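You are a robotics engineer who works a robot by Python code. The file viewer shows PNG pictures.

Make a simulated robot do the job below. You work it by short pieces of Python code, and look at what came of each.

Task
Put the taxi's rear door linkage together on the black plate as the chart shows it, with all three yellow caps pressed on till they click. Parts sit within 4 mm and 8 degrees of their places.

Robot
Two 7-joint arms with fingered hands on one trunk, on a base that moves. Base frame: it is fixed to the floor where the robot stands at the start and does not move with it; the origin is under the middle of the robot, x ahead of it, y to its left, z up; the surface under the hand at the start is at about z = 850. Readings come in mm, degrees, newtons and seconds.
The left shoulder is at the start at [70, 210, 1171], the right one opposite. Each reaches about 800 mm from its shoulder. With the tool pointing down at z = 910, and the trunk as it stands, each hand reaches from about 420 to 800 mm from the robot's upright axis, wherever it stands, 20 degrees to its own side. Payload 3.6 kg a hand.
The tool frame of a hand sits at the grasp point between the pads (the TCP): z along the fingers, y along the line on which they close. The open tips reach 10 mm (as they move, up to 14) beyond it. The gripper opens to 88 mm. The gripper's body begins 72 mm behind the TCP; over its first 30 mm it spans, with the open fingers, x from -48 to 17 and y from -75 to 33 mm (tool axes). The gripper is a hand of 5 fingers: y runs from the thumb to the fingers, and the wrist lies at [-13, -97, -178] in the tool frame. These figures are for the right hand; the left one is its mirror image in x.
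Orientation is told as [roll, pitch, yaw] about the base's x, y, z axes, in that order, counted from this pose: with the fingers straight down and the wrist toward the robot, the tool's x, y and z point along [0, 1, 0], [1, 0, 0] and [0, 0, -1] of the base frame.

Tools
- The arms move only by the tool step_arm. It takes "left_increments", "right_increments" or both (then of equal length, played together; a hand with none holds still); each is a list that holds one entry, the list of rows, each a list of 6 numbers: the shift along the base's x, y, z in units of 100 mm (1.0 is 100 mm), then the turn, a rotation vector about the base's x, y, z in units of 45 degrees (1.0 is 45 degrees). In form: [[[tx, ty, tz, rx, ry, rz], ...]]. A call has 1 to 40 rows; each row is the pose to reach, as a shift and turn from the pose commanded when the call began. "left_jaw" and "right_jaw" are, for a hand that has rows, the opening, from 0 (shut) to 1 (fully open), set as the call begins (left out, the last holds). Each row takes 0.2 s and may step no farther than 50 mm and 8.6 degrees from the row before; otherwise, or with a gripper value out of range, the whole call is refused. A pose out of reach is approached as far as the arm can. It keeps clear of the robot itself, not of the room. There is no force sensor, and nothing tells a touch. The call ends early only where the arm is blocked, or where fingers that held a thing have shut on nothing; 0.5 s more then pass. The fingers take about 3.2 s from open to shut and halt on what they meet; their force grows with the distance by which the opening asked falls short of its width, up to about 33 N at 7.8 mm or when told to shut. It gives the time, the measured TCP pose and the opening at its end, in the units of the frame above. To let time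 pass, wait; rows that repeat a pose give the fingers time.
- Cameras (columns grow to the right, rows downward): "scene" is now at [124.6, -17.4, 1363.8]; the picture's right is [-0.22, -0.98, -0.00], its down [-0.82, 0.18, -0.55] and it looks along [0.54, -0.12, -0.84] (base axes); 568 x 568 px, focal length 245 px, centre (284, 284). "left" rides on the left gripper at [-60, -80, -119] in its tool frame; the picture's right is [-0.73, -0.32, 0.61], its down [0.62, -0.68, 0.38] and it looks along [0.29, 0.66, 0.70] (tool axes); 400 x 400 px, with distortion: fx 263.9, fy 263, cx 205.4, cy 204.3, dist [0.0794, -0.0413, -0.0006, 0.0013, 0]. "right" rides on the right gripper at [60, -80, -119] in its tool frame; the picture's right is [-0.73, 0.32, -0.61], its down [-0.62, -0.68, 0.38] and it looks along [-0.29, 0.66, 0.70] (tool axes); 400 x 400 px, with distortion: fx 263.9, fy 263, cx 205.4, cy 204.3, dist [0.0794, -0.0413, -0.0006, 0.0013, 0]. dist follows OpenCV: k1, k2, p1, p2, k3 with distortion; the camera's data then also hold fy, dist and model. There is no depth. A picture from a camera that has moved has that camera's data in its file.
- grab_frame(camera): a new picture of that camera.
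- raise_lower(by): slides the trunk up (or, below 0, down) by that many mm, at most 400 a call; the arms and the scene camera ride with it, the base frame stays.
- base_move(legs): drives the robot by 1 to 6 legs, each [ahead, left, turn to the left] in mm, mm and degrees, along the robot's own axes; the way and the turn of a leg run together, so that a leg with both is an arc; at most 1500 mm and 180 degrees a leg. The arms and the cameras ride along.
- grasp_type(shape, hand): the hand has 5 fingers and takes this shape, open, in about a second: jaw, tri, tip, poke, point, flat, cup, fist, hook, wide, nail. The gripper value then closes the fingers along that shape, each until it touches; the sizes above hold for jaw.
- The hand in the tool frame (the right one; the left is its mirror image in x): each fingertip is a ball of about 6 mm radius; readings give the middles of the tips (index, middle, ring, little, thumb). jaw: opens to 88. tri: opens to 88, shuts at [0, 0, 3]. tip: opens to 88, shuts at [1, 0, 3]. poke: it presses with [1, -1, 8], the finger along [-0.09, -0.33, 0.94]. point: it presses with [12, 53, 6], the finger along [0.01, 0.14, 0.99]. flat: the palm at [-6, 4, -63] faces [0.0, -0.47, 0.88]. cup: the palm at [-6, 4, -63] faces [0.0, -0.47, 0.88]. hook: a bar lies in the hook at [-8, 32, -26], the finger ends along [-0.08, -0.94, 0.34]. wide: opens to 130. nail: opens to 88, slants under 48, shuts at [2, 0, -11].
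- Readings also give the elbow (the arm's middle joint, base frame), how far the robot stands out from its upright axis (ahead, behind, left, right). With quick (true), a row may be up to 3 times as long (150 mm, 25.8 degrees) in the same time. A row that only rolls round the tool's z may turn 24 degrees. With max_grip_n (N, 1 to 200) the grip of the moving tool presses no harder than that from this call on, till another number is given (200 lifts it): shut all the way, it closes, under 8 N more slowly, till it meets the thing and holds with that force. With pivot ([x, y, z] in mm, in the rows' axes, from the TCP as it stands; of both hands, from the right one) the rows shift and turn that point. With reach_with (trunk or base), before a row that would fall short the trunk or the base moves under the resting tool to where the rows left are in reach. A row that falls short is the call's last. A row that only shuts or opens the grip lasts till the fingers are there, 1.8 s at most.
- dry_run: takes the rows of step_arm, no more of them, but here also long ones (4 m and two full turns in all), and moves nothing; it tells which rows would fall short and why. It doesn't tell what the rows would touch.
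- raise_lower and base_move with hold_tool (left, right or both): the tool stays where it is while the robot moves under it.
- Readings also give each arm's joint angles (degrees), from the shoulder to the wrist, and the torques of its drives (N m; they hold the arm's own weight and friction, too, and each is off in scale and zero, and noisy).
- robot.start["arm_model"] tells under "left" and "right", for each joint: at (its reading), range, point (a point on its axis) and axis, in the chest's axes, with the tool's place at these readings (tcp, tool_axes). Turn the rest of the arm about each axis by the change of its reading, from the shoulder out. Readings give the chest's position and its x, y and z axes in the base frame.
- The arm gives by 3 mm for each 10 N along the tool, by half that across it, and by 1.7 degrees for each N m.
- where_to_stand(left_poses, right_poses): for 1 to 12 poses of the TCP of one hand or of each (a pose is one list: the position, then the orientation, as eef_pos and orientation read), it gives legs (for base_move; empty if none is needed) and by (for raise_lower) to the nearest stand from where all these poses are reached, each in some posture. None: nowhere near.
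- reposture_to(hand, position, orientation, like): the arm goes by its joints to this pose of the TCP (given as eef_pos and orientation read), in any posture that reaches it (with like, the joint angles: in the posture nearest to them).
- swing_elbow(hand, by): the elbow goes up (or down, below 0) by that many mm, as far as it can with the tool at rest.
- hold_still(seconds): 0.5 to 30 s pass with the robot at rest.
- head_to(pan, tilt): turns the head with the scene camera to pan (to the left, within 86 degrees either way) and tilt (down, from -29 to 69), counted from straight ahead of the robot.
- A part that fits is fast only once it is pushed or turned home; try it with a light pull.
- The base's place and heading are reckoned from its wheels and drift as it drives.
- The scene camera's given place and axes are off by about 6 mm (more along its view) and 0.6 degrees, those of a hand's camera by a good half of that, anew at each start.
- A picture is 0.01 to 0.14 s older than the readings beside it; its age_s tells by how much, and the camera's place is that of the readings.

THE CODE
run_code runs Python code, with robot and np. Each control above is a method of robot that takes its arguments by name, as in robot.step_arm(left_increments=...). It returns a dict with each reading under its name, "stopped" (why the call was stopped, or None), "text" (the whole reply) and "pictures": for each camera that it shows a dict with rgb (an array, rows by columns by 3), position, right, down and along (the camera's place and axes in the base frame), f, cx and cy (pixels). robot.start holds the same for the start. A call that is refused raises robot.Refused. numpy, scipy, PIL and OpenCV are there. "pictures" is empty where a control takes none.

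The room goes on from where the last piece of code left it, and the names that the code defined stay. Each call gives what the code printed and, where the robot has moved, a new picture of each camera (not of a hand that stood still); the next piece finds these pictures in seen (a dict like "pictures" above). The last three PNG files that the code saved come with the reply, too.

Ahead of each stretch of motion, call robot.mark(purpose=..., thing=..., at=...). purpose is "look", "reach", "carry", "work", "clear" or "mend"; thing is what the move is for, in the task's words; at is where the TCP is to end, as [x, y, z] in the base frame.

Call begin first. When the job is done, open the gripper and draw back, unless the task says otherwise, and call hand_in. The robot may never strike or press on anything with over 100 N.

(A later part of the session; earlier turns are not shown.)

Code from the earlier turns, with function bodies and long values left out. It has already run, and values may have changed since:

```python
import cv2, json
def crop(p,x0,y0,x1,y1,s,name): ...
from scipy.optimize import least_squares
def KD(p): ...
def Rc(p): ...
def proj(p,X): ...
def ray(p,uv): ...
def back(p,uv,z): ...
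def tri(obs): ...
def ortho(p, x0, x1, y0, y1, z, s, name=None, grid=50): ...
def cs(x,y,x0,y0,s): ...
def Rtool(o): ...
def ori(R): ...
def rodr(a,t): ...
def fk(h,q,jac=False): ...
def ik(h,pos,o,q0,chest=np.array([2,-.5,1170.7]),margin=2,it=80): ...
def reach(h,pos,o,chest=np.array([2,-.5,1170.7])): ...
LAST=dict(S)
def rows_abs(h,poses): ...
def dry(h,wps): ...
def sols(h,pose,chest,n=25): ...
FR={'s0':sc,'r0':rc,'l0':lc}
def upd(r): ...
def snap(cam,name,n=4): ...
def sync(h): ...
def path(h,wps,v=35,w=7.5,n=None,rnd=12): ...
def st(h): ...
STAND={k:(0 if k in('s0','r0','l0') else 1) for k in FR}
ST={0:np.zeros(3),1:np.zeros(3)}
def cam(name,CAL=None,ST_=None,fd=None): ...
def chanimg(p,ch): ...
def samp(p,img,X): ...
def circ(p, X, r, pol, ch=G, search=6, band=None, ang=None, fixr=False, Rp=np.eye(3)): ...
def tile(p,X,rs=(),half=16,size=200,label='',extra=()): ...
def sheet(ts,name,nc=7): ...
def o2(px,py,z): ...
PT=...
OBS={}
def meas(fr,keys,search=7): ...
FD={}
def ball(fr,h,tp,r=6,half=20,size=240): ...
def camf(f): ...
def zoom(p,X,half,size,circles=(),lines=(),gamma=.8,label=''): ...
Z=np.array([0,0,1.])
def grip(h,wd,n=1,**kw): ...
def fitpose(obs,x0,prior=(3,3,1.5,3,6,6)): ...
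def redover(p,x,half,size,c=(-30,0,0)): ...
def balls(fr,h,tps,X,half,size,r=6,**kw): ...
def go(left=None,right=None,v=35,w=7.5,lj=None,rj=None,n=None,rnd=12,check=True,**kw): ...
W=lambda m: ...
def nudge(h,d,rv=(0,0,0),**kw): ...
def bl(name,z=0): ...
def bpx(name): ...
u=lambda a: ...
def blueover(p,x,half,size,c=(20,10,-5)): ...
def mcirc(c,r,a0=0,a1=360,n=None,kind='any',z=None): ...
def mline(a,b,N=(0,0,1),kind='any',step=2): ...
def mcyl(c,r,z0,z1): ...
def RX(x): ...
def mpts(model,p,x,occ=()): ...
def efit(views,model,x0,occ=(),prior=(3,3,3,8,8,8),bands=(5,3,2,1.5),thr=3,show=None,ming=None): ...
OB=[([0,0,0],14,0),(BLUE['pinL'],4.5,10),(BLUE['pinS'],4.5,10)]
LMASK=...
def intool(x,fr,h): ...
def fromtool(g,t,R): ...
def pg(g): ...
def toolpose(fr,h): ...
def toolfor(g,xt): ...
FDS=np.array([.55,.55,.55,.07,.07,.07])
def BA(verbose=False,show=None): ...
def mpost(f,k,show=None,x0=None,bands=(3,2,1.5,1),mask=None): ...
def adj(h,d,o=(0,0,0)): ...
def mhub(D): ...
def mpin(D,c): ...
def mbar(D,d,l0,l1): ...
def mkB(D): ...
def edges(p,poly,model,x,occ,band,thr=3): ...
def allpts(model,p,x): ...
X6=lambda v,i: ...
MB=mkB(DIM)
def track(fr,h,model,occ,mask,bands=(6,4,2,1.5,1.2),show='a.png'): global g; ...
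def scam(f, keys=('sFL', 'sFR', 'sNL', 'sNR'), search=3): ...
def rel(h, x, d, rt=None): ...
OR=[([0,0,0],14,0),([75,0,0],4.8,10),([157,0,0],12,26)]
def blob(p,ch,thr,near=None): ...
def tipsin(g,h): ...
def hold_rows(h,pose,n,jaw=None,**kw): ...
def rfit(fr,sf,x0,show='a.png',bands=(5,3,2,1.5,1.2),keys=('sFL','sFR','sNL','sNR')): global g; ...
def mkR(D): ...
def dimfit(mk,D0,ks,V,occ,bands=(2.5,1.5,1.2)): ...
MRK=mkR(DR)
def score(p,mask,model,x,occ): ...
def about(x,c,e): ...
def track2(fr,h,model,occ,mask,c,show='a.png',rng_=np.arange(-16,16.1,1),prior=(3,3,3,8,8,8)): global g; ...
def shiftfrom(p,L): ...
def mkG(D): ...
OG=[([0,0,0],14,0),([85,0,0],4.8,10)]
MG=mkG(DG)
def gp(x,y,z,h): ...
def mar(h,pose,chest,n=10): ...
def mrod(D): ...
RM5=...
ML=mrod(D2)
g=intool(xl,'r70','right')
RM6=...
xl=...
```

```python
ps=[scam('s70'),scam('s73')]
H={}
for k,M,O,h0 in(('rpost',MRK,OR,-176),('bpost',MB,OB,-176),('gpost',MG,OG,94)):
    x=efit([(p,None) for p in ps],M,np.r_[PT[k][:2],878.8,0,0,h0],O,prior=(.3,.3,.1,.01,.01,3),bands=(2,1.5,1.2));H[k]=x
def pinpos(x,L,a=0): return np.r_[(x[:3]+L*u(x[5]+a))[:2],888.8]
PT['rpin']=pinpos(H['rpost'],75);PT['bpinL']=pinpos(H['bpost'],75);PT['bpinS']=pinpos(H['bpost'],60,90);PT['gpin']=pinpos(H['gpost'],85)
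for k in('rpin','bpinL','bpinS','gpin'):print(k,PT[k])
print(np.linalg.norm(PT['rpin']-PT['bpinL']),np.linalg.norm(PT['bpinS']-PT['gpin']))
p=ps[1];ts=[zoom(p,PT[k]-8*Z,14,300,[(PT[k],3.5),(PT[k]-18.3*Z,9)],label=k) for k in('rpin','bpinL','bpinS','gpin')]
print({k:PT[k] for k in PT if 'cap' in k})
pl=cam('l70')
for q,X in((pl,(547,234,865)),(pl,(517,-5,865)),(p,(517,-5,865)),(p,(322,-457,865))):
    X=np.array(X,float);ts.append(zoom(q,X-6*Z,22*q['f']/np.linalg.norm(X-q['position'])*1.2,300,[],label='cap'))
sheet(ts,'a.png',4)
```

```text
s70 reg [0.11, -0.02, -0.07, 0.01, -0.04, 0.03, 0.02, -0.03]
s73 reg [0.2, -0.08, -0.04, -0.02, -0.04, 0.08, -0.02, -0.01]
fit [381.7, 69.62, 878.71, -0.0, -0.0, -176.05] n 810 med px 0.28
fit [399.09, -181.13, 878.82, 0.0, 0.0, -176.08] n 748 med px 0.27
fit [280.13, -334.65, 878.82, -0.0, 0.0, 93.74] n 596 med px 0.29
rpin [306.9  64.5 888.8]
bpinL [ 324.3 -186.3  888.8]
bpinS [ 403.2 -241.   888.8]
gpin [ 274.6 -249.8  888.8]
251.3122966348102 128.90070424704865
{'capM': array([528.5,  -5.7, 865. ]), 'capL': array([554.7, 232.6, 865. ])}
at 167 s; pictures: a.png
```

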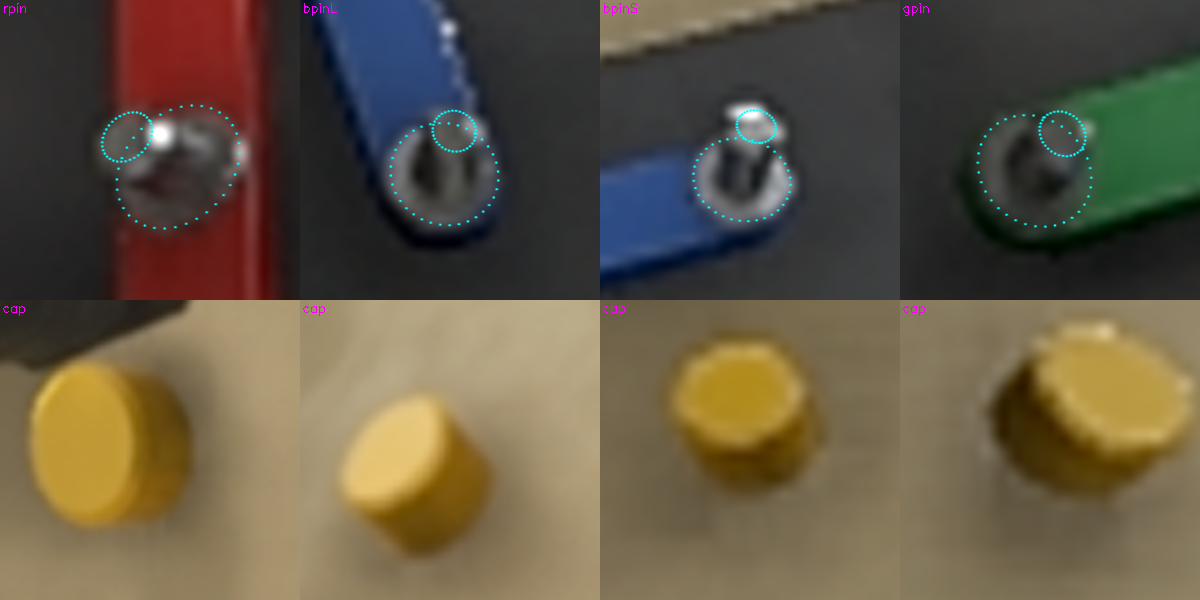

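```python
def mcap(D): return [mcirc([0,0,-.4],D['r']-.4,n=60,kind='back'),mcyl([0,0,0],D['r'],-13,-2),mcirc([0,0,-D['h']+.2],D['r']-.2,n=60,kind='front')]
DC=dict(r=11,h=16)
X0={'capL':np.array([547,234,867.]),'capM':np.array([517,-5,867.]),'capR':np.array([322,-462,867.])}
VW={'capL':[(cam('l70'),None)],'capM':[(cam('l70'),None),(camf('s73'),None),(camf('s70'),None)],'capR':[(camf('s73'),None),(camf('s70'),None)]}
for k in X0:
    x=efit(VW[k],mcap(DC),np.r_[X0[k],0,0,0],(),prior=(5,5,.1,.01,.01,.01),bands=(4,3,2,1.5));X0[k]=x[:3]
D3=dimfit(mcap,DC,['r','h'],[('l70',None,np.r_[X0['capL'],0]),('l70',None,np.r_[X0['capM'],0]),('s73',None,np.r_[X0['capM'],0]),('s73',None,np.r_[X0['capR'],0])],())
DC=D3;MC=mcap(DC);ts=[]
for k in X0:
    x=efit(VW[k],MC,np.r_[X0[k][:2],851.2+DC['h'],0,0,0],(),prior=(5,5,.1,.01,.01,.01),bands=(3,2,1.5));PT[k]=x[:3]
    for q,_ in VW[k][:2]: ts.append(zoom(q,x[:3]-8*Z,22*q['f']/np.linalg.norm(x[:3]-q['position'])*1.2,300,[(x[:3],DC['r']),(x[:3]-DC['h']*Z,DC['r'])],label=k))
sheet(ts,'a.png',5)
```

```text
fit [554.41, 232.34, 866.97, 0.0, -0.0, -0.0] n 84 med px 0.30
fit [524.14, -4.38, 866.79, -0.0, -0.0, 0.0] n 240 med px 0.33
fit [326.63, -466.42, 866.99, -0.0, 0.0, 0.0] n 162 med px 0.20
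{'r': 10.64, 'h': 16.05} 0.12002468167031739
[[ 554.2  232.5  867.1   -1.9]
 [ 523.9   -3.6  866.7   18.1]
 [ 524.1   -4.9  866.8  -11.2]
 [ 326.6 -466.4  867.    -4.2]]
fit [554.11, 232.47, 867.26, 0.0, 0.0, 0.0] n 84 med px 0.13
fit [523.99, -4.33, 866.96, -0.0, -0.0, -0.0] n 240 med px 0.25
fit [326.52, -466.16, 867.24, -0.0, 0.0, -0.0] n 162 med px 0.14
at 167 s; pictures: a.png
```

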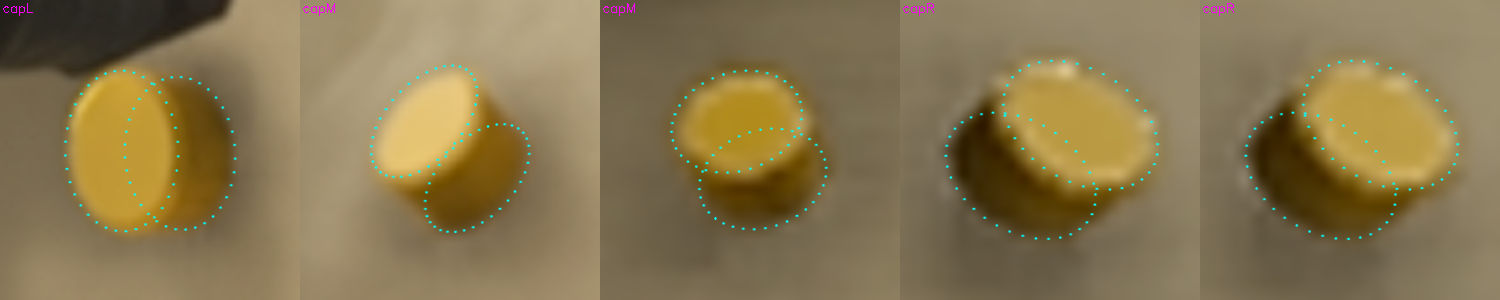

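```python
robot.mark(purpose="carry",thing="long rod",at=[315.5,-61,880])
for f in FR: STAND.setdefault(f,1)
r=upd(robot.base_move(legs=[[-150,0,0]]));print(r['text'][:200]);sync('left');sync('right')
print(LAST['robot x, y, heading'],LAST['chest position'],LAST['left_eef_pos'],LAST['right_eef_pos'])
ST[2]=np.zeros(3);CUR=2
snap('scene','s74');snap('left','l74')
xl=track('r74','right',ML,(),RM6,bands=(8,5,3,2,1.5));tipsin(g,'right')
print(FDS)
```

```text
time_s: 168.5
left_eef_pos: [348.0, 195.9, 947.0]
left_orientation: [0.3, 0.0, -70.6]
left_gripper_width: 32.9
left_shape: tri
left_fingertips: [[-6.9, 22.4, 3.0], [5.8, 22.4, 3.4], [19.8, -5.8, -47.5
[-108.9, -90.7, -0.6] [-113.2, -86.5, 1110.9] [348.0, 195.9, 947.0] [492.3, -432.3, 921.2]
fit [493.41, -433.37, 922.94, 0.02, 0.11, 12.99] n 158 med px 0.20
in tool [-0.93, -0.61, -1.81] [1.27, 0.16, 89.95]
tips in part [[8.9, -10.1, -5.2], [-6.1, -9.7, -4.0], [0.8, 8.6, -5.3]]
[0.6 0.6 0.6 0.1 0.1 0.1]
at 168 s; pictures: scene, right, left, a.png
```

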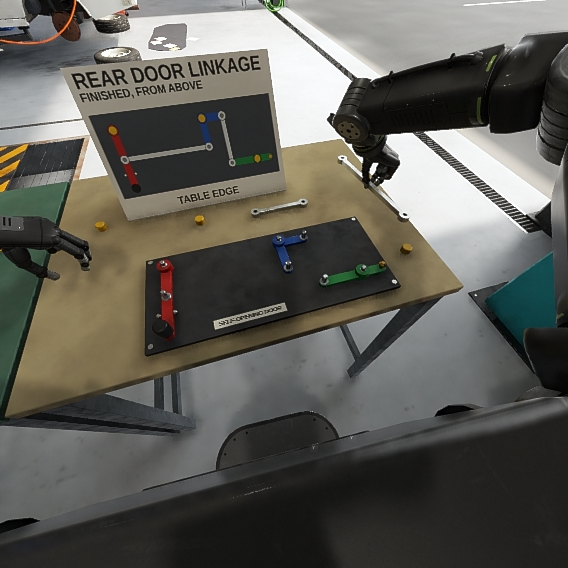

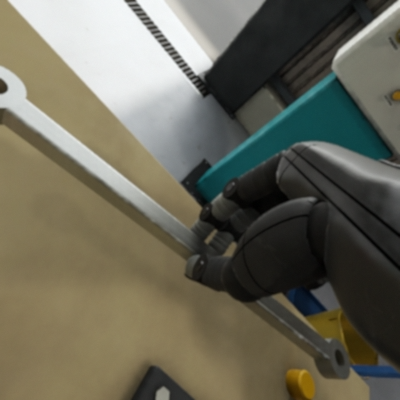

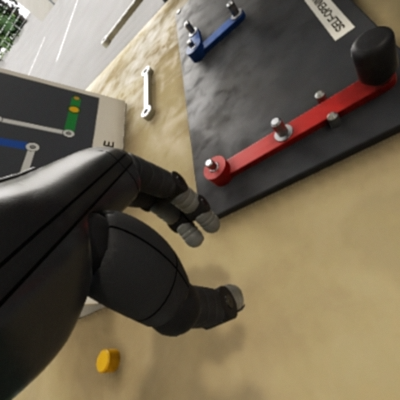

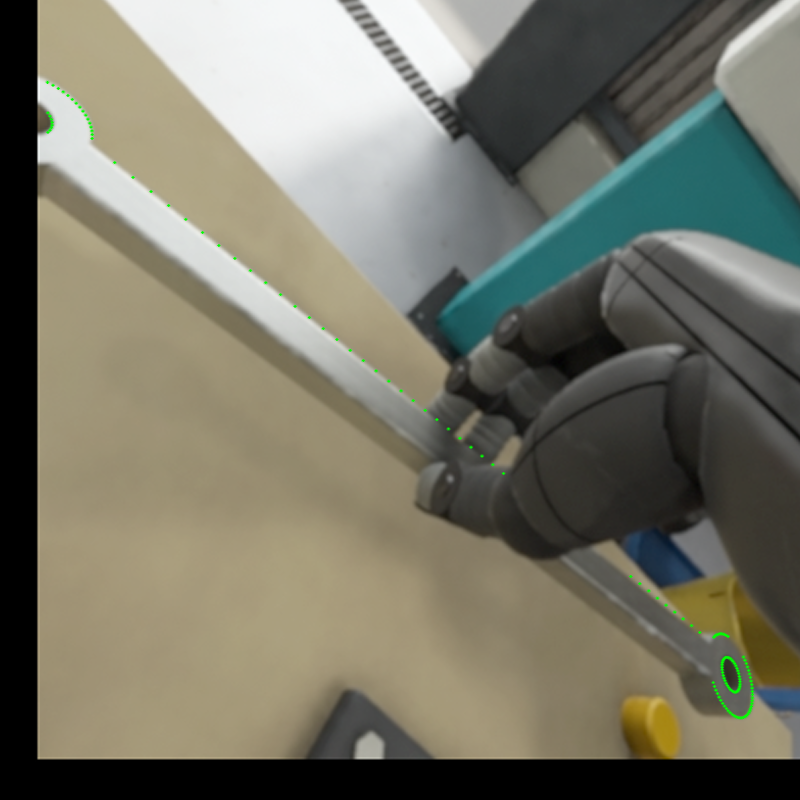

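```python
ks=('sFL','sFR','sNL','sNR');ts=meas('s74',ks,8)
p=cam('s74');A=[];B=[]
for k in ks:
    X=back(p,OBS['s74',k],PT[k][2]);print(k,X-PT[k]);A.append(PT[k]);B.append(X)
for f,k in(('s74','capL'),('s74','capM'),('s74','capR'),('l74','capL'),('r74','capR')):
    x=efit([(cam(f),None)],MC,np.r_[PT[k],0,0,0],(),prior=(5,5,.05,.01,.01,.01),bands=(6,4,3,2,1.5) if f[0]!='s' else (2,1.5,1.2));print(f,k,x[:3]-PT[k]);A.append(PT[k]);B.append(x[:3])
for k,M,O in(('rpost',MRK,OR),('bpost',MB,OB)):
    x=efit([(cam('l74'),LMASK)],M,H[k],O,prior=(5,5,.1,.01,.01,3),bands=(4,3,2,1.5,1.2),show=k+'.png');print(k,x[:2]-PT[k][:2])
sheet(ts,'a.png',4)
```

```text
sFL [ 1.9 -2.  -0. ]
sFR [ 0.4 -2.3  0. ]
sNL [ 1.6 -1.4  0. ]
sNR [ 0.1 -1.7  0. ]
fit [554.78, 228.61, 867.26, 0.0, 0.0, 0.0] n 84 med px 0.21
s74 capL [ 0.7 -3.9 -0. ]
fit [524.93, -7.66, 866.96, 0.0, 0.0, -0.0] n 84 med px 0.13
s74 capM [ 0.9 -3.3 -0. ]
fit [325.42, -468.07, 867.24, 0.0, -0.0, 0.0] n 84 med px 0.15
s74 capR [-1.1 -1.9 -0. ]
fit [555.43, 233.18, 867.25, 0.0, 0.0, 0.0] n 84 med px 0.35
l74 capL [ 1.3  0.7 -0. ]
fit [328.3, -469.44, 867.24, 0.0, -0.0, -0.0] n 63 med px 0.32
r74 capR [ 1.8 -3.3 -0. ]
fit [384.59, 70.14, 878.43, 0.0, -0.0, -176.12] n 389 med px 0.51
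rpost [3.4 1.3]
fit [400.52, -177.88, 878.77, 0.0, 0.0, -176.5] n 363 med px 0.34
bpost [1.2 2.7]
at 168 s; pictures: rpost.png, bpost.png, a.png
```

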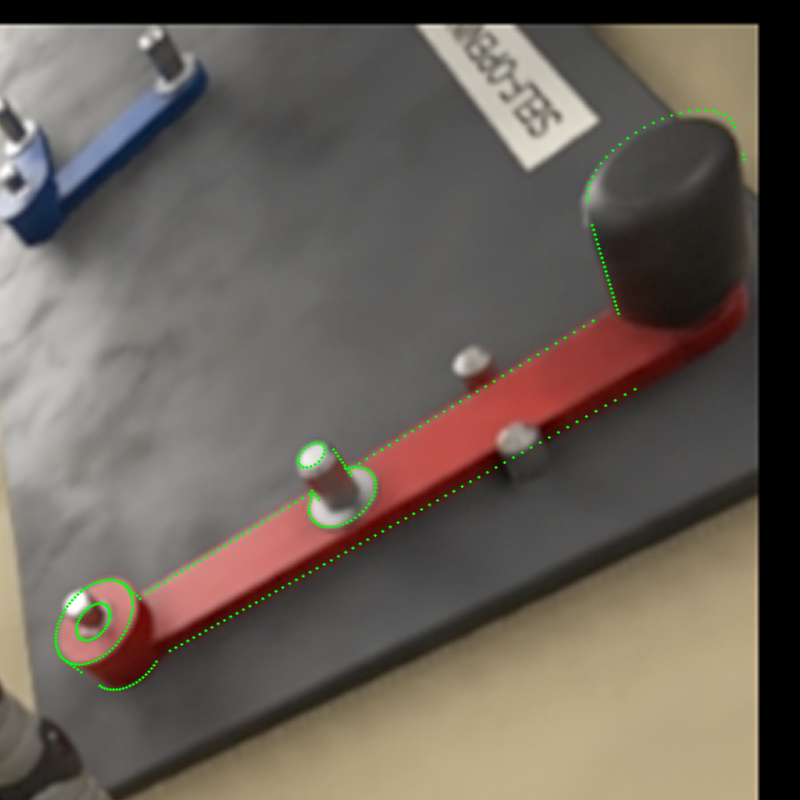

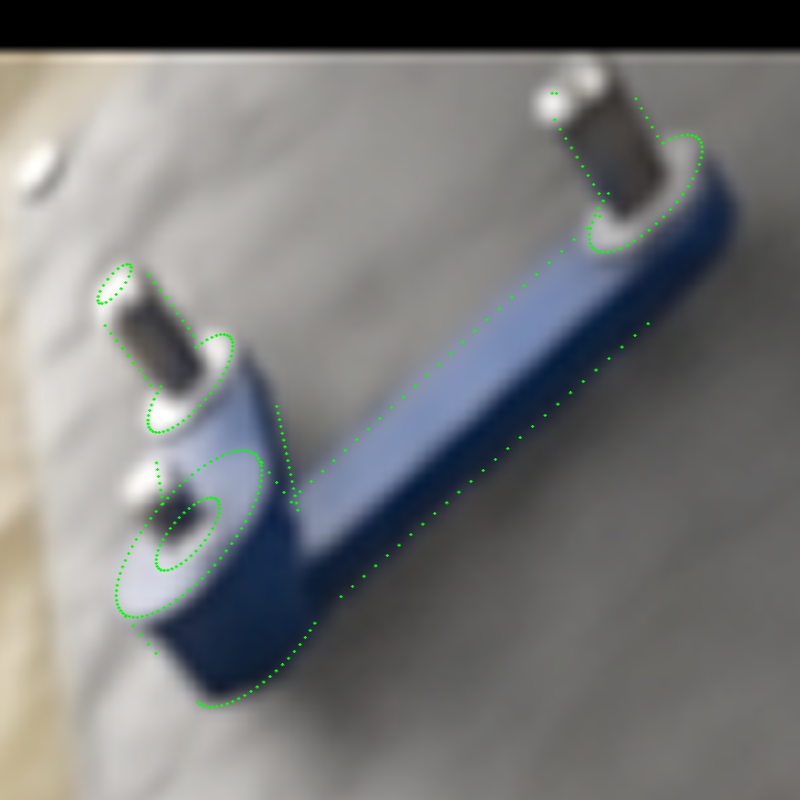

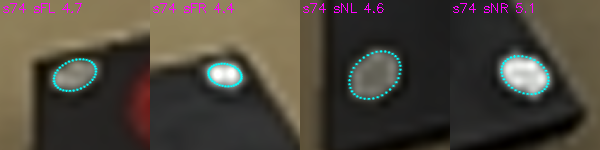

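```python
PT1={k:v.copy() for k,v in PT.items()}
def TT(X):
    c=np.array([300,-140,0.]);return c+rodr([0,0,1],np.radians(-.16))@(np.array(X,float)-c)+[1.2,-1.4,0]
for k in PT: PT[k]=TT(PT1[k])
for k in H: H[k]=np.r_[TT(np.r_[PT1[k][:2],878.8]),0,0,H[k][5]-.16]
PANG=3.84
PT['rpin']=pinpos(H['rpost'],75);PT['bpinL']=pinpos(H['bpost'],75);PT['bpinS']=pinpos(H['bpost'],60,90);PT['gpin']=pinpos(H['gpost'],85)
d=PT['rpin']-PT['bpinL'];hd=np.degrees(np.arctan2(d[1],d[0]));c=(PT['rpin']+PT['bpinL'])/2;print(hd,c,np.linalg.norm(d))
robot.mark(purpose="carry",thing="long rod",at=[c[0],c[1],880])
go(right=[toolfor(g,np.r_[c[:2],923,0,0,hd]),toolfor(g,np.r_[c[:2],909,0,0,hd])],v=19,w=4,rnd=6)
xl=track('r75','right',ML,(),RM6,bands=(8,5,3,2,1.5));tipsin(g,'right');snap('left','l75');snap('scene','s75')
```

```text
94.00505665546821 [316.9 -62.5 888.8] 250.06407266978627
right pos [320.5, -61.0, 906.4] ori [0.0, -1.1, 4.0] w 6.5 | cmd [317.4 -61.5 907.2] [ 0.2 -1.3  4.1] t 173.8
   tips [[7.9, 9.4, 3.6], [-7.1, 9.0, 2.4], [-20.5, -3.9, -54.4], [-0.1, -9.3, 3.3]] tq [13.17, 1.78, 6.65, -1.08, -0.4, -0.2, 0.11]
fit [320.01, -59.68, 906.93, 0.55, 1.4, 93.06] n 161 med px 0.27
in tool [0.92, 0.3, -0.41] [1.64, 1.35, 89.08]
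tips in part [[7.2, -9.1, -3.6], [-7.8, -8.9, -2.7], [-1.1, 9.5, -4.0]]
at 174 s; pictures: scene, right, a.png
```

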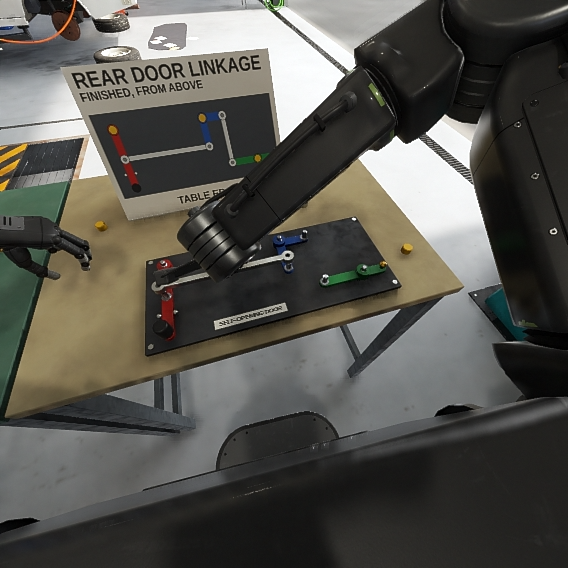

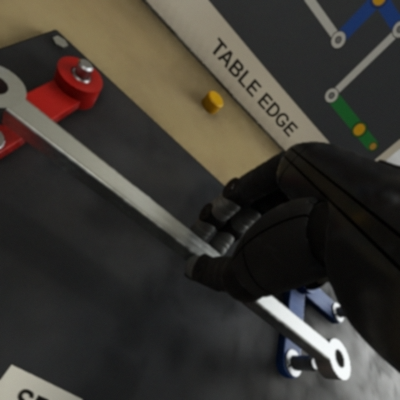

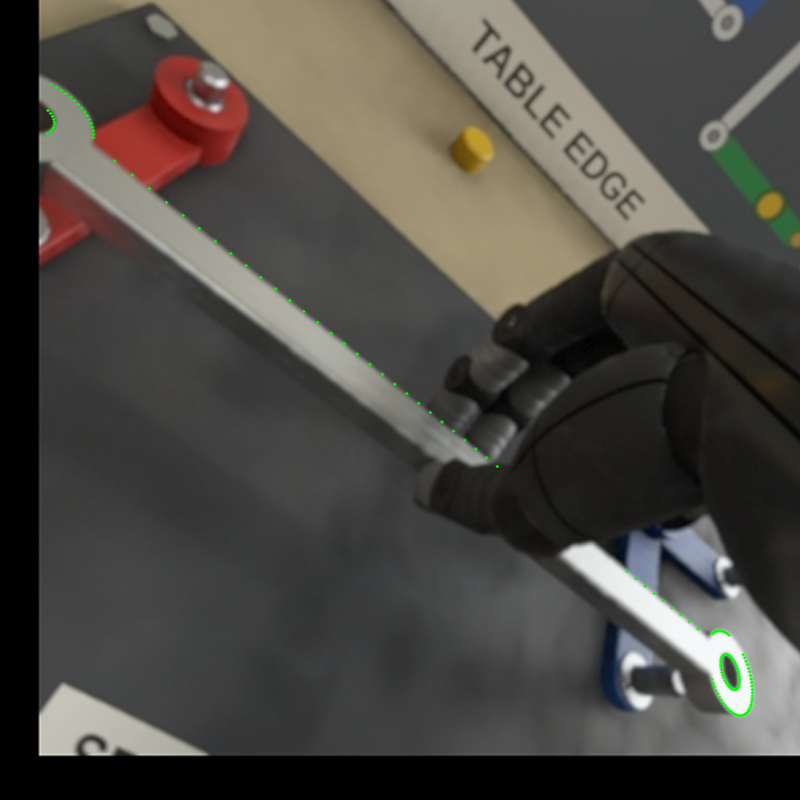

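```python
def regcam(f,items,mask,bands=(3,2,1.5,1.2),prior=(1.5,1.5,1.5,.25,.25,.25),show=None):
    d=np.zeros(6)
    for band in bands:
        p=cam(f,fd=d);M=[]
        for model,x,occ in items:
            Pm,E,nn,w=edges(p,mask,model,x,occ,band)
            if len(Pm): M.append((x[:3]+Pm@RX(x).T,E,nn,w))
        Pw,E,nn,w=[np.concatenate([m[i] for m in M]) for i in range(4)]
        def rho(z):
            o=np.stack([np.log1p(z),1/(1+z),-1/(1+z)**2]);o[0,-6:]=z[-6:];o[1,-6:]=1;o[2,-6:]=0;return o
        s_=least_squares(lambda d:np.r_[((proj(cam(f,fd=d),Pw)-E)*nn).sum(1)*w/.7,d/np.array(prior)*2],d,loss=rho);d=s_.x
    FD[f]=d;print(f,'reg',d.round(2).tolist(),'n',len(Pw),'med %.2f'%(np.median(np.abs(s_.fun))*.7))
    return camf(f)
def over(p,X,half,size,items,label=''):
    im=zoom(p,X,half,size,[],label=label);uv0=proj(p,X);s=size/(2*half)
    for (model,x,occ),col in zip(items,[(0,255,0),(0,255,255),(255,0,255),(255,255,0)]*3):
        Pm,_=mpts(model,p,x,occ)
        for a in (proj(p,x[:3]+Pm@RX(x).T)-uv0)*s+size/2-.5:
            if np.all(np.abs(a)<2000): cv2.circle(im,tuple(int(round(v*16)) for v in a),12,col,-1,cv2.LINE_AA,4)
    return im
sheet([cv2.resize(FR['l75']['rgb'],(800,800),interpolation=cv2.INTER_CUBIC),cv2.resize(FR['s75']['rgb'][180:380,130:330],(800,800),interpolation=cv2.INTER_CUBIC)],'a.png',2)
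print([(m['kind'],len(m.get('P',[]))) for m in MRK])
```

```text
[('any', 72), ('any', 40), ('cyl', 0), ('front', 54), ('any', 20), ('cyl', 0), ('any', 48), ('back', 62), ('front', 62), ('back', 62), ('front', 62), ('cyl', 0), ('back', 50)]
at 174 s; pictures: a.png
```

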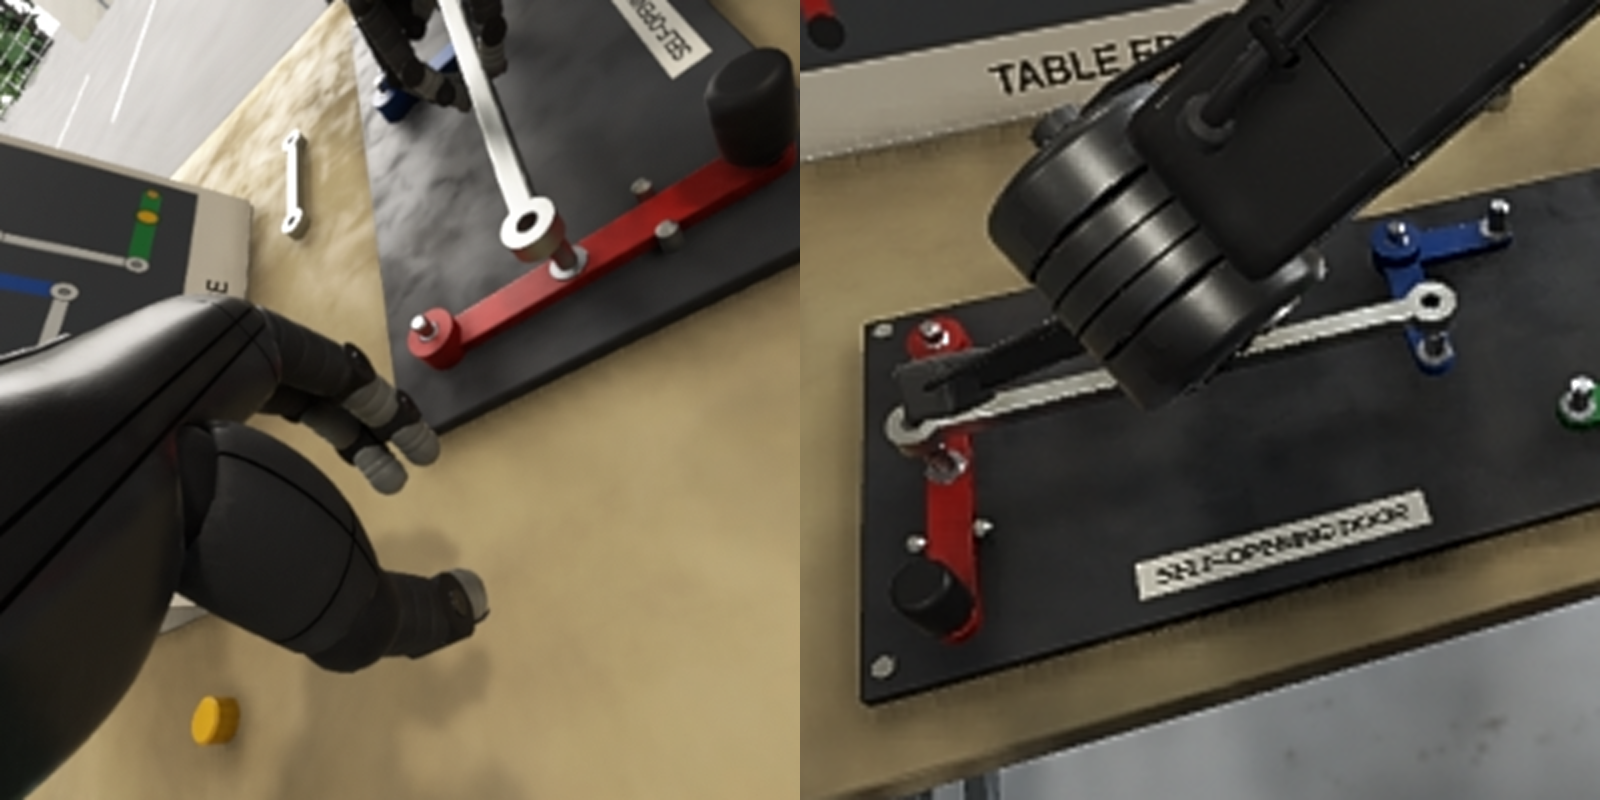

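```python
MR0=[m for i,m in enumerate(MRK[:11]) if i!=1];MB0=[m for i,m in enumerate(MB) if i!=1];MG0=[m for i,m in enumerate(MG) if i!=1]
MPT=[mcirc([0,0,0],3.5,n=20)]
X6=lambda k:np.r_[PT[k],0,0,0]
def FIX(keys): 
    T={'r':[(MR0,H['rpost'],OR),(MPT,X6('rpost'),())],'b':[(MB0,H['bpost'],OB),(MPT,X6('bpost'),())],'g':[(MG0,H['gpost'],OG),(MPT,X6('gpost'),())],'L':[(MC,X6('capL'),())],'M':[(MC,X6('capM'),())],'R':[(MC,X6('capR'),())]}
    return sum([T[k] for k in keys],[])
def rodmask(p,x,L,m=1.5):
    o=[];R=RX(x);th=np.radians(np.arange(0,360,15))
    for s in(-1,1):
        P_=np.vstack([np.c_[s*L/2+(12+m)*np.cos(th),(12+m)*np.sin(th),z+0*th] for z in(m,-12-m)]);o.append(cv2.convexHull(np.float32(proj(p,x[:3]+P_@R.T)))[:,0])
    for a in np.linspace(-L/2,L/2,6)[:-1]:
        P_=np.array([(xx,s*(6+m),z) for xx in(a,a+L/5) for s in(-1,1) for z in(m,-12-m)]);o.append(cv2.convexHull(np.float32(proj(p,x[:3]+P_@R.T)))[:,0])
    return o
pl0=regcam('l74',FIX('rbL'),LMASK)
LM75=LMASK+[np.array([(172,0),(258,0),(258,45),(240,60),(205,50),(185,30)])]
pl=regcam('l75',FIX('rL'),LM75+rodmask(pl0,xl,250,3))
RM7=[np.array([(190,228),(205,190),(280,140),(400,140),(400,385),(372,365),(338,315),(322,290),(270,298),(240,303),(183,282),(183,252),(230,258)])]
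pr=regcam('r75',FIX('rbM'),RM7+rodmask(cam('r75'),xl,250),bands=(5,3,2,1.5,1.2))
FDS=np.array([1.2,1.2,1.2,.2,.2,.2]);ps=scam('s75')
SM75=[np.array([(153,268),(195,255),(175,235),(260,170),(290,200),(262,250),(240,272),(215,285),(205,274),(172,281),(156,286)])]
xl=efit([(pl,LM75),(pr,RM7),(ps,SM75)],ML,xl,(),prior=(3,3,3,1,3,3),bands=(3,2,1.5,1.2))
def ends(x,L,ka,kb):
    for s,k in((1,ka),(-1,kb)): e=x[:3]+RX(x)@[s*L/2,0,-12];print(k,'eye bottom - pin top',(e-PT[k]).round(2).tolist())
ends(xl,250,'rpin','bpinL')
it=[(ML,xl,())]+FIX('rb')
sheet([over(pl,PT['rpin'],35,500,it),over(pr,PT['rpin']+[30,-10,0],60,500,it),over(ps,PT['rpin'],22,500,it),over(pr,PT['bpinL'],45,500,it),over(ps,PT['bpinL'],22,500,it)],'a.png',3)
```

```text
l74 reg [-2.02, -2.32, 1.47, 0.13, 0.07, 0.07] n 653 med 0.35
l75 reg [-0.3, -0.31, 0.64, 0.04, -0.01, 0.08] n 267 med 0.38
r75 reg [0.74, -0.1, -1.69, -0.07, -0.05, 0.06] n 345 med 0.30
s75 reg [-0.19, 0.03, 0.02, 0.02, 0.08, -0.05, 0.01, 0.01]
fit [320.18, -61.04, 906.55, -0.24, 0.62, 93.72] n 460 med px 0.25
rpin eye bottom - pin top [4.0, 1.32, 4.38]
bpinL eye bottom - pin top [2.76, 1.32, 7.11]
at 174 s; pictures: a.png
```

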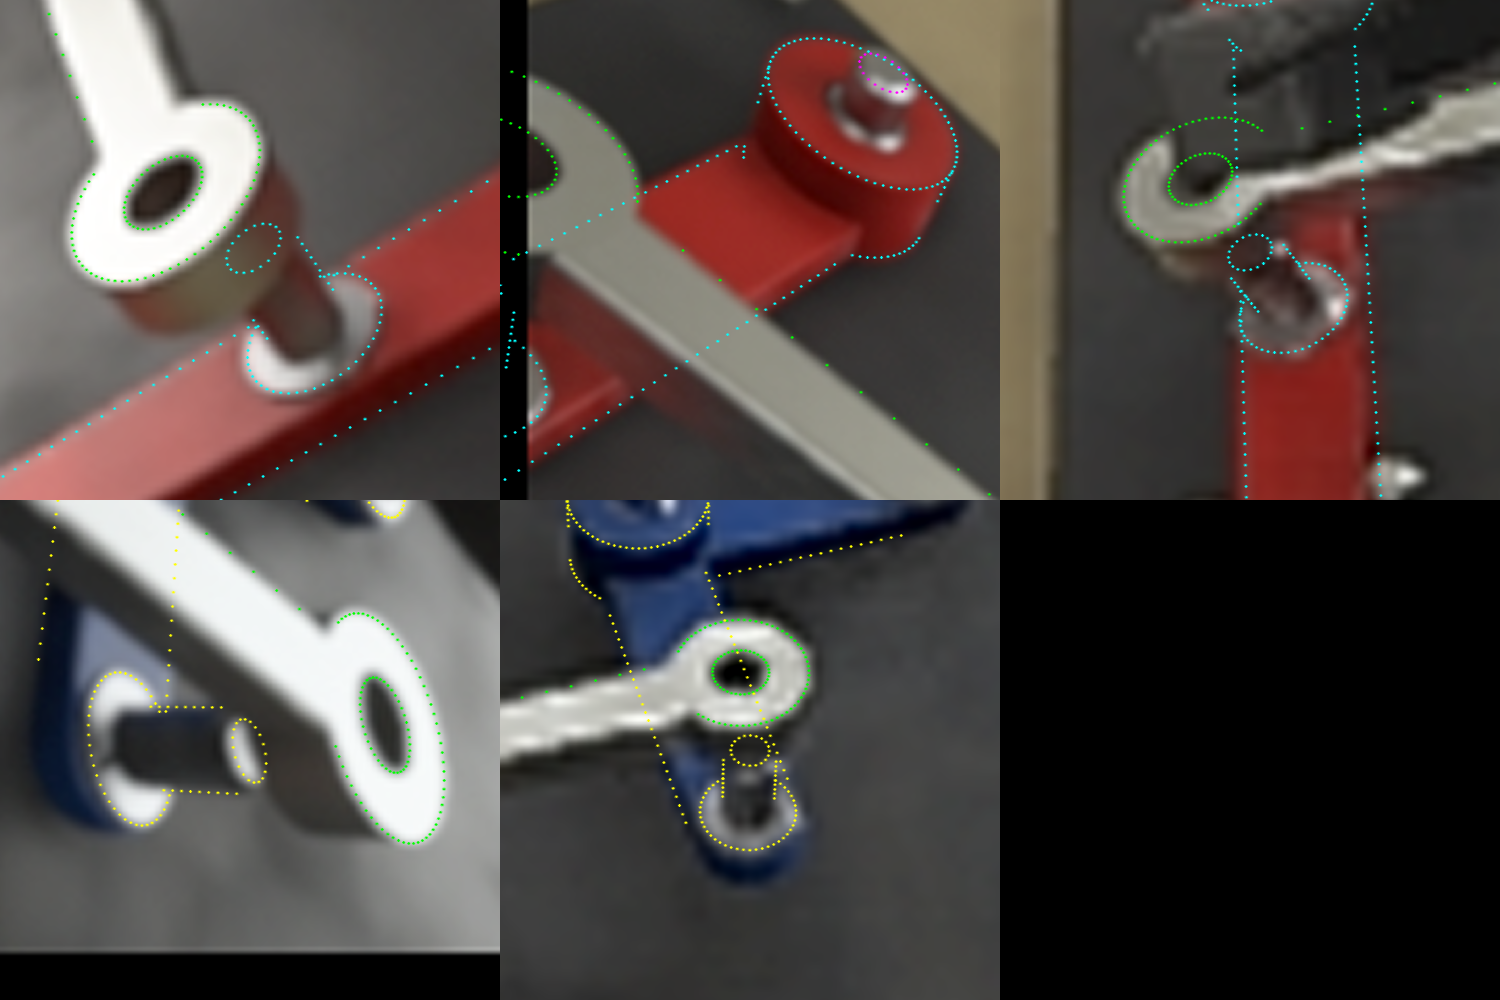

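```python
go(right=[rel('right',xl,[-3.4,-1.3,-4],[0,.3,94.0])],n=3)
def look_long(i,x,show=True):
    global g
    for c_ in('left','right','scene'): snap(c_,c_[0]+str(i))
    f='%d'%i
    x1=efit([(cam('r'+f),RM7)],ML,fromtool(g,*toolpose('r'+f,'right')),(),bands=(8,5,3,2,1.5));g=intool(x1,'r'+f,'right');pg(g)
    pl=regcam('l'+f,FIX('rL'),LM75+rodmask(cam('l'+f),x1,250,3))
    pr=regcam('r'+f,FIX('rbM'),RM7+rodmask(cam('r'+f),x1,250),bands=(5,3,2,1.5,1.2));ps=scam('s'+f)
    sh=proj(ps,x1[:3])-proj(camf('s75'),np.array([320.2,-61,906.5]))
    x=efit([(pl,LM75),(pr,RM7),(ps,[SM75[0]+sh])],ML,x1,(),prior=(3,3,3,1,3,3),bands=(4,3,2,1.5,1.2));ends(x,250,'rpin','bpinL')
    it=[(ML,x,())]+FIX('rb')
    sheet([over(pl,PT['rpin'],35,500,it),over(pr,PT['rpin']+[30,-10,0],60,500,it),over(ps,PT['rpin'],22,500,it),over(pr,PT['bpinL'],45,500,it),over(ps,PT['bpinL'],22,500,it)],'a.png',3);return x
xl=look_long(76,xl)
```

```text
right pos [314.5, -61.0, 902.9] ori [0.4, -1.2, 4.5] w 6.5 | cmd [314.  -62.8 903.2] [ 0.5 -1.   4.3] t 174.7
   tips [[7.9, 9.4, 3.6], [-7.1, 9.0, 2.4], [-21.0, -3.3, -55.5], [-0.2, -11.4, 2.5]] tq [13.06, 2.47, 6.53, -0.73, -0.4, -0.32, 0.11]
fit [315.97, -60.72, 903.99, -0.79, 0.42, 93.97] n 167 med px 0.25
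in tool [0.65, -0.15, -0.35] [0.36, 0.83, 89.51]
l76 reg [-0.19, -0.52, 0.51, 0.03, -0.01, 0.06] n 265 med 0.38
r76 reg [0.65, -0.23, -1.8, -0.06, -0.06, 0.03] n 295 med 0.31
s76 reg [-0.18, 0.03, 0.02, 0.01, 0.08, -0.05, 0.0, 0.02]
fit [315.8, -61.82, 903.83, -1.02, -0.41, 94.59] n 452 med px 0.20
rpin eye bottom - pin top [-2.13, 0.64, 3.93]
bpinL eye bottom - pin top [0.43, 0.9, 2.13]
at 175 s; pictures: scene, right, a.png
```

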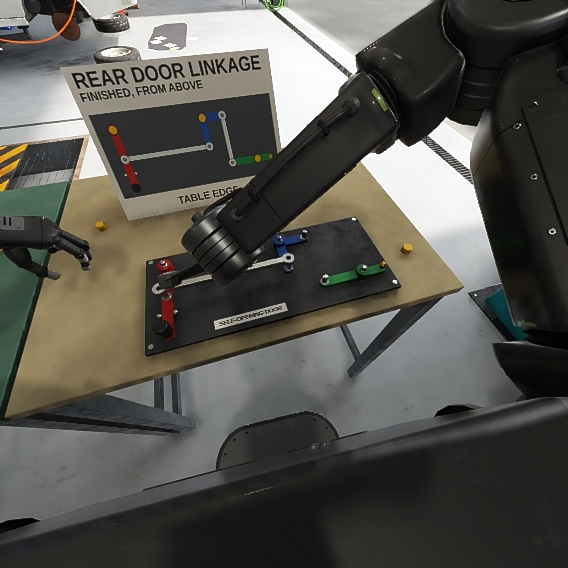

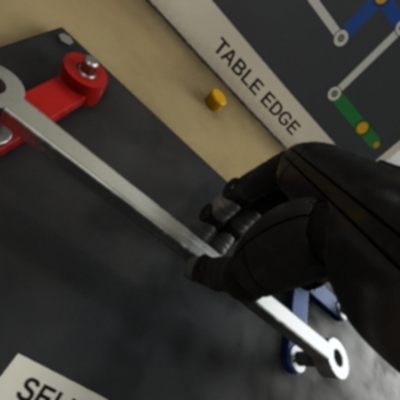

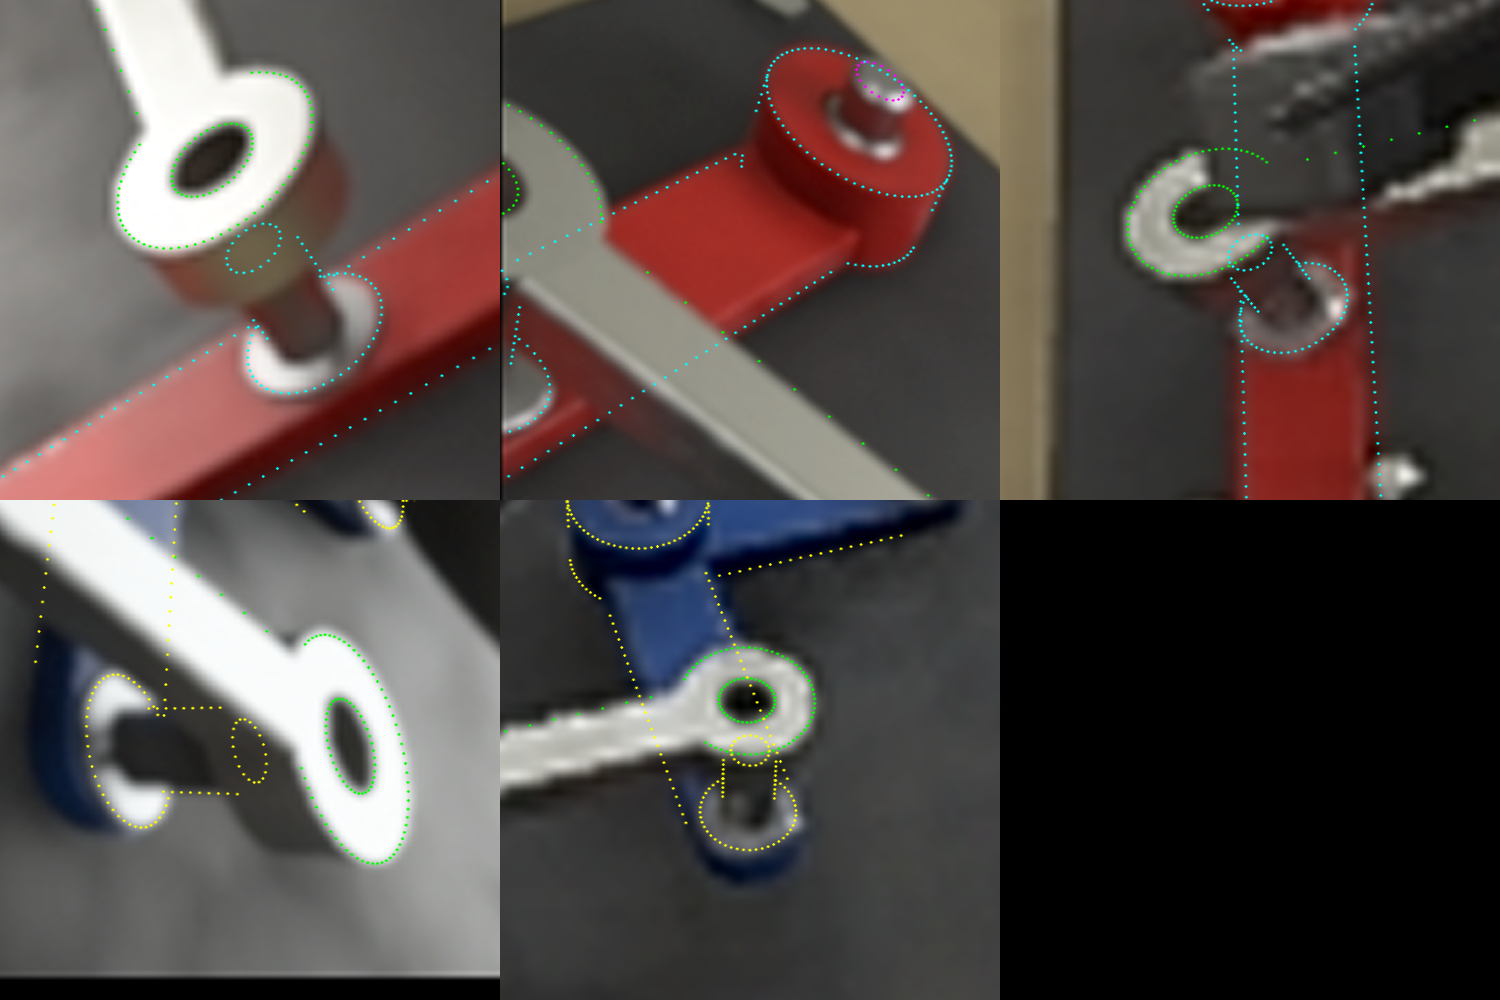

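```python
go(right=[rel('right',xl,[.75,-.7,-2.2],[xl[3]+.3,xl[4]+.25,xl[5]-.42])],n=2)
xl=look_long(77,xl)
```

```text
right pos [317.5, -64.1, 899.1] ori [0.1, -0.5, 4.1] w 6.5 | cmd [314.8 -63.5 901. ] [ 0.2 -0.7  3.9] t 175.5
   tips [[7.9, 9.4, 3.6], [-7.1, 9.0, 2.4], [-21.0, -3.3, -55.5], [-0.2, -11.4, 2.5]] tq [13.3, 1.33, 6.66, -1.05, -0.31, -0.33, 0.06]
fit [315.61, -61.52, 899.08, 0.11, 0.97, 93.53] n 165 med px 0.20
in tool [0.67, -0.13, -0.27] [0.55, 1.0, 89.5]
l77 reg [0.12, -0.92, 0.02, 0.03, 0.0, 0.06] n 254 med 0.36
r77 reg [0.89, -0.38, -0.37, -0.11, -0.15, 0.03] n 286 med 0.31
s77 reg [-0.18, 0.04, 0.01, 0.0, 0.08, -0.06, 0.01, 0.03]
fit [316.14, -63.34, 900.42, -0.16, 0.11, 94.15] n 451 med px 0.22
rpin eye bottom - pin top [-0.99, -0.92, -0.62]
bpinL eye bottom - pin top [-0.38, -0.81, -0.15]
at 175 s; pictures: scene, right, a.png
```

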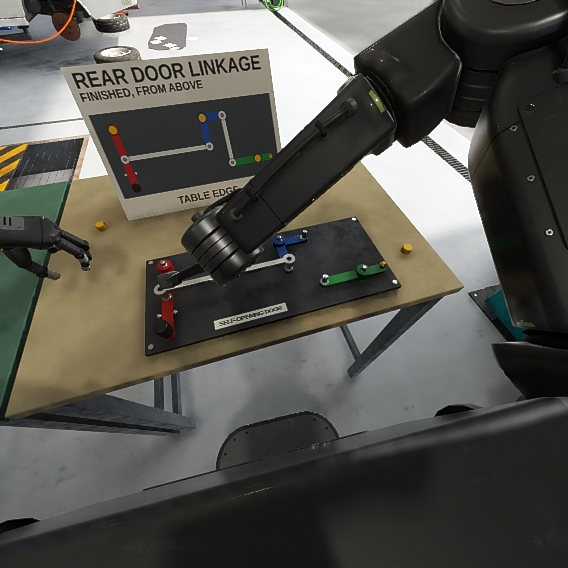

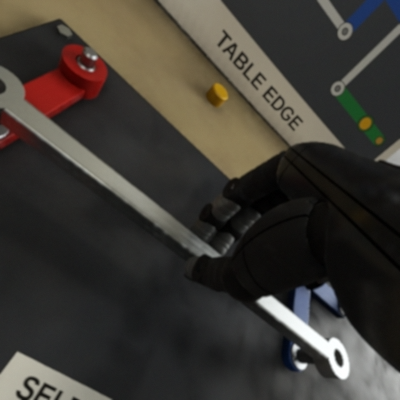

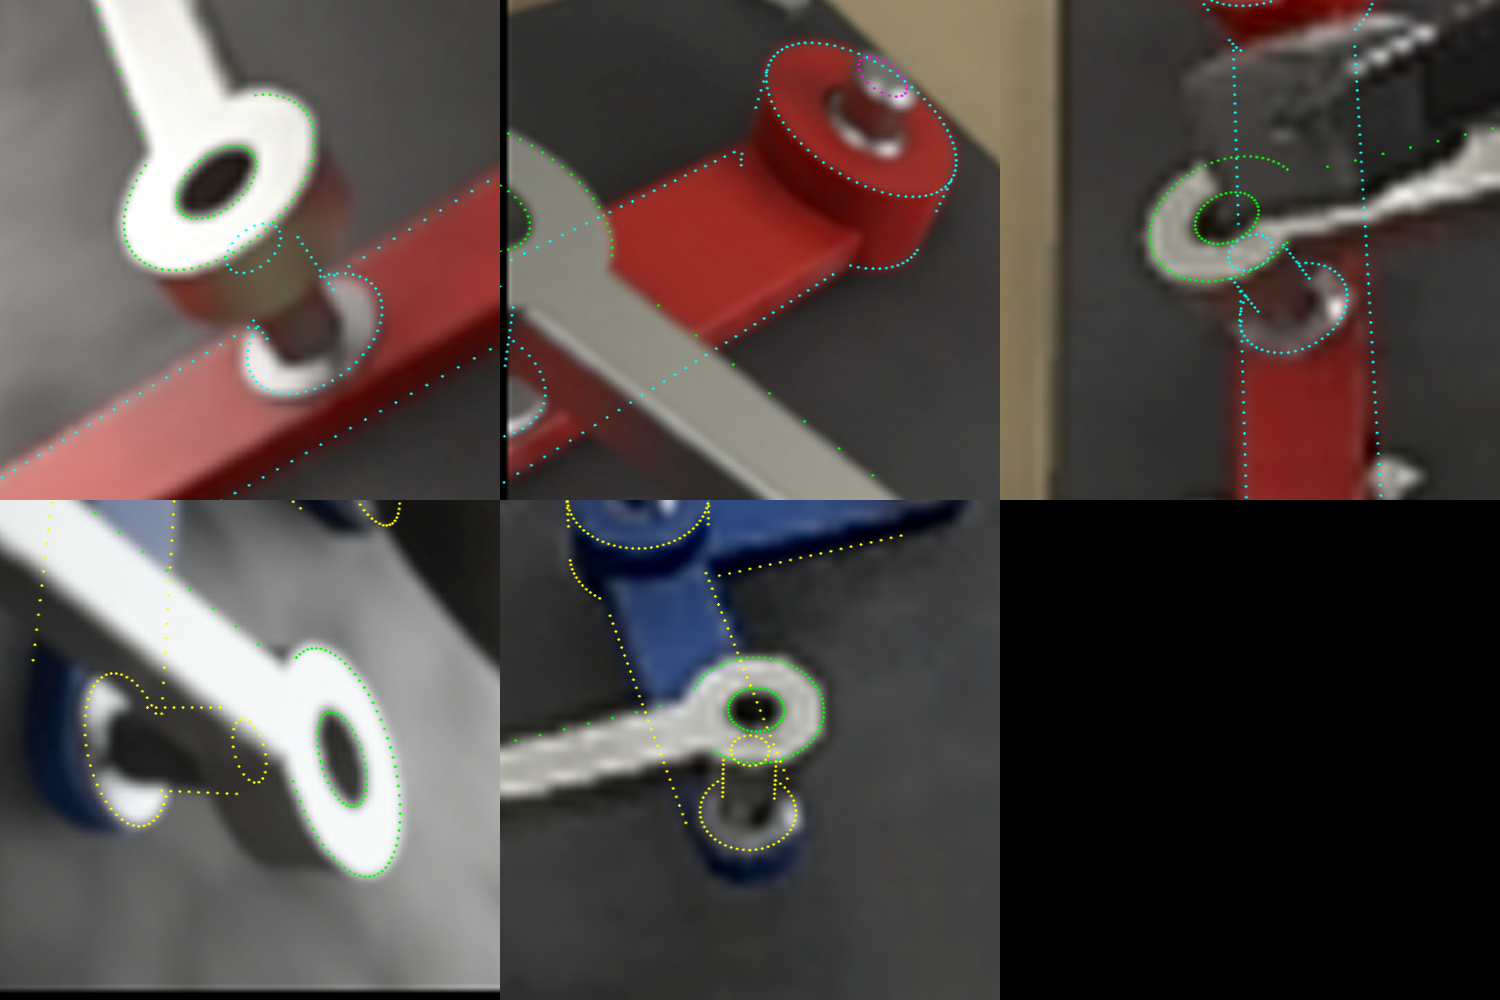

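```python
go(right=[rel('right',xl,[.55,.6,-.5]),rel('right',xl,[.55,.6,-6])],v=1.6,rnd=0)
xl=look_long(78,xl)
```

```text
right pos [317.3, -62.7, 894.2] ori [0.0, -0.5, 4.0] w 6.5 | cmd [315.3 -62.9 895. ] [ 0.2 -0.7  3.9] t 177.1
   tips [[7.9, 9.4, 3.6], [-7.1, 9.0, 2.4], [-21.0, -3.3, -55.5], [-0.2, -11.4, 2.5]] tq [13.14, 1.2, 6.6, -0.99, -0.39, -0.22, 0.06]
fit [316.69, -60.82, 894.85, -0.22, 0.6, 93.32] n 168 med px 0.26
in tool [0.92, -0.03, -0.2] [0.35, 0.57, 89.26]
l78 reg [0.37, -1.2, -0.31, 0.03, 0.01, 0.05] n 244 med 0.34
r78 reg [1.35, -0.47, -2.31, -0.05, -0.06, -0.01] n 280 med 0.32
s78 reg [-0.16, 0.03, 0.02, 0.01, 0.08, -0.04, 0.01, 0.02]
fit [317.34, -62.89, 894.17, -0.43, -0.47, 94.0] n 455 med px 0.22
rpin eye bottom - pin top [0.57, -0.33, -5.61]
bpinL eye bottom - pin top [0.55, -0.26, -7.64]
at 177 s; pictures: scene, right, a.png
```

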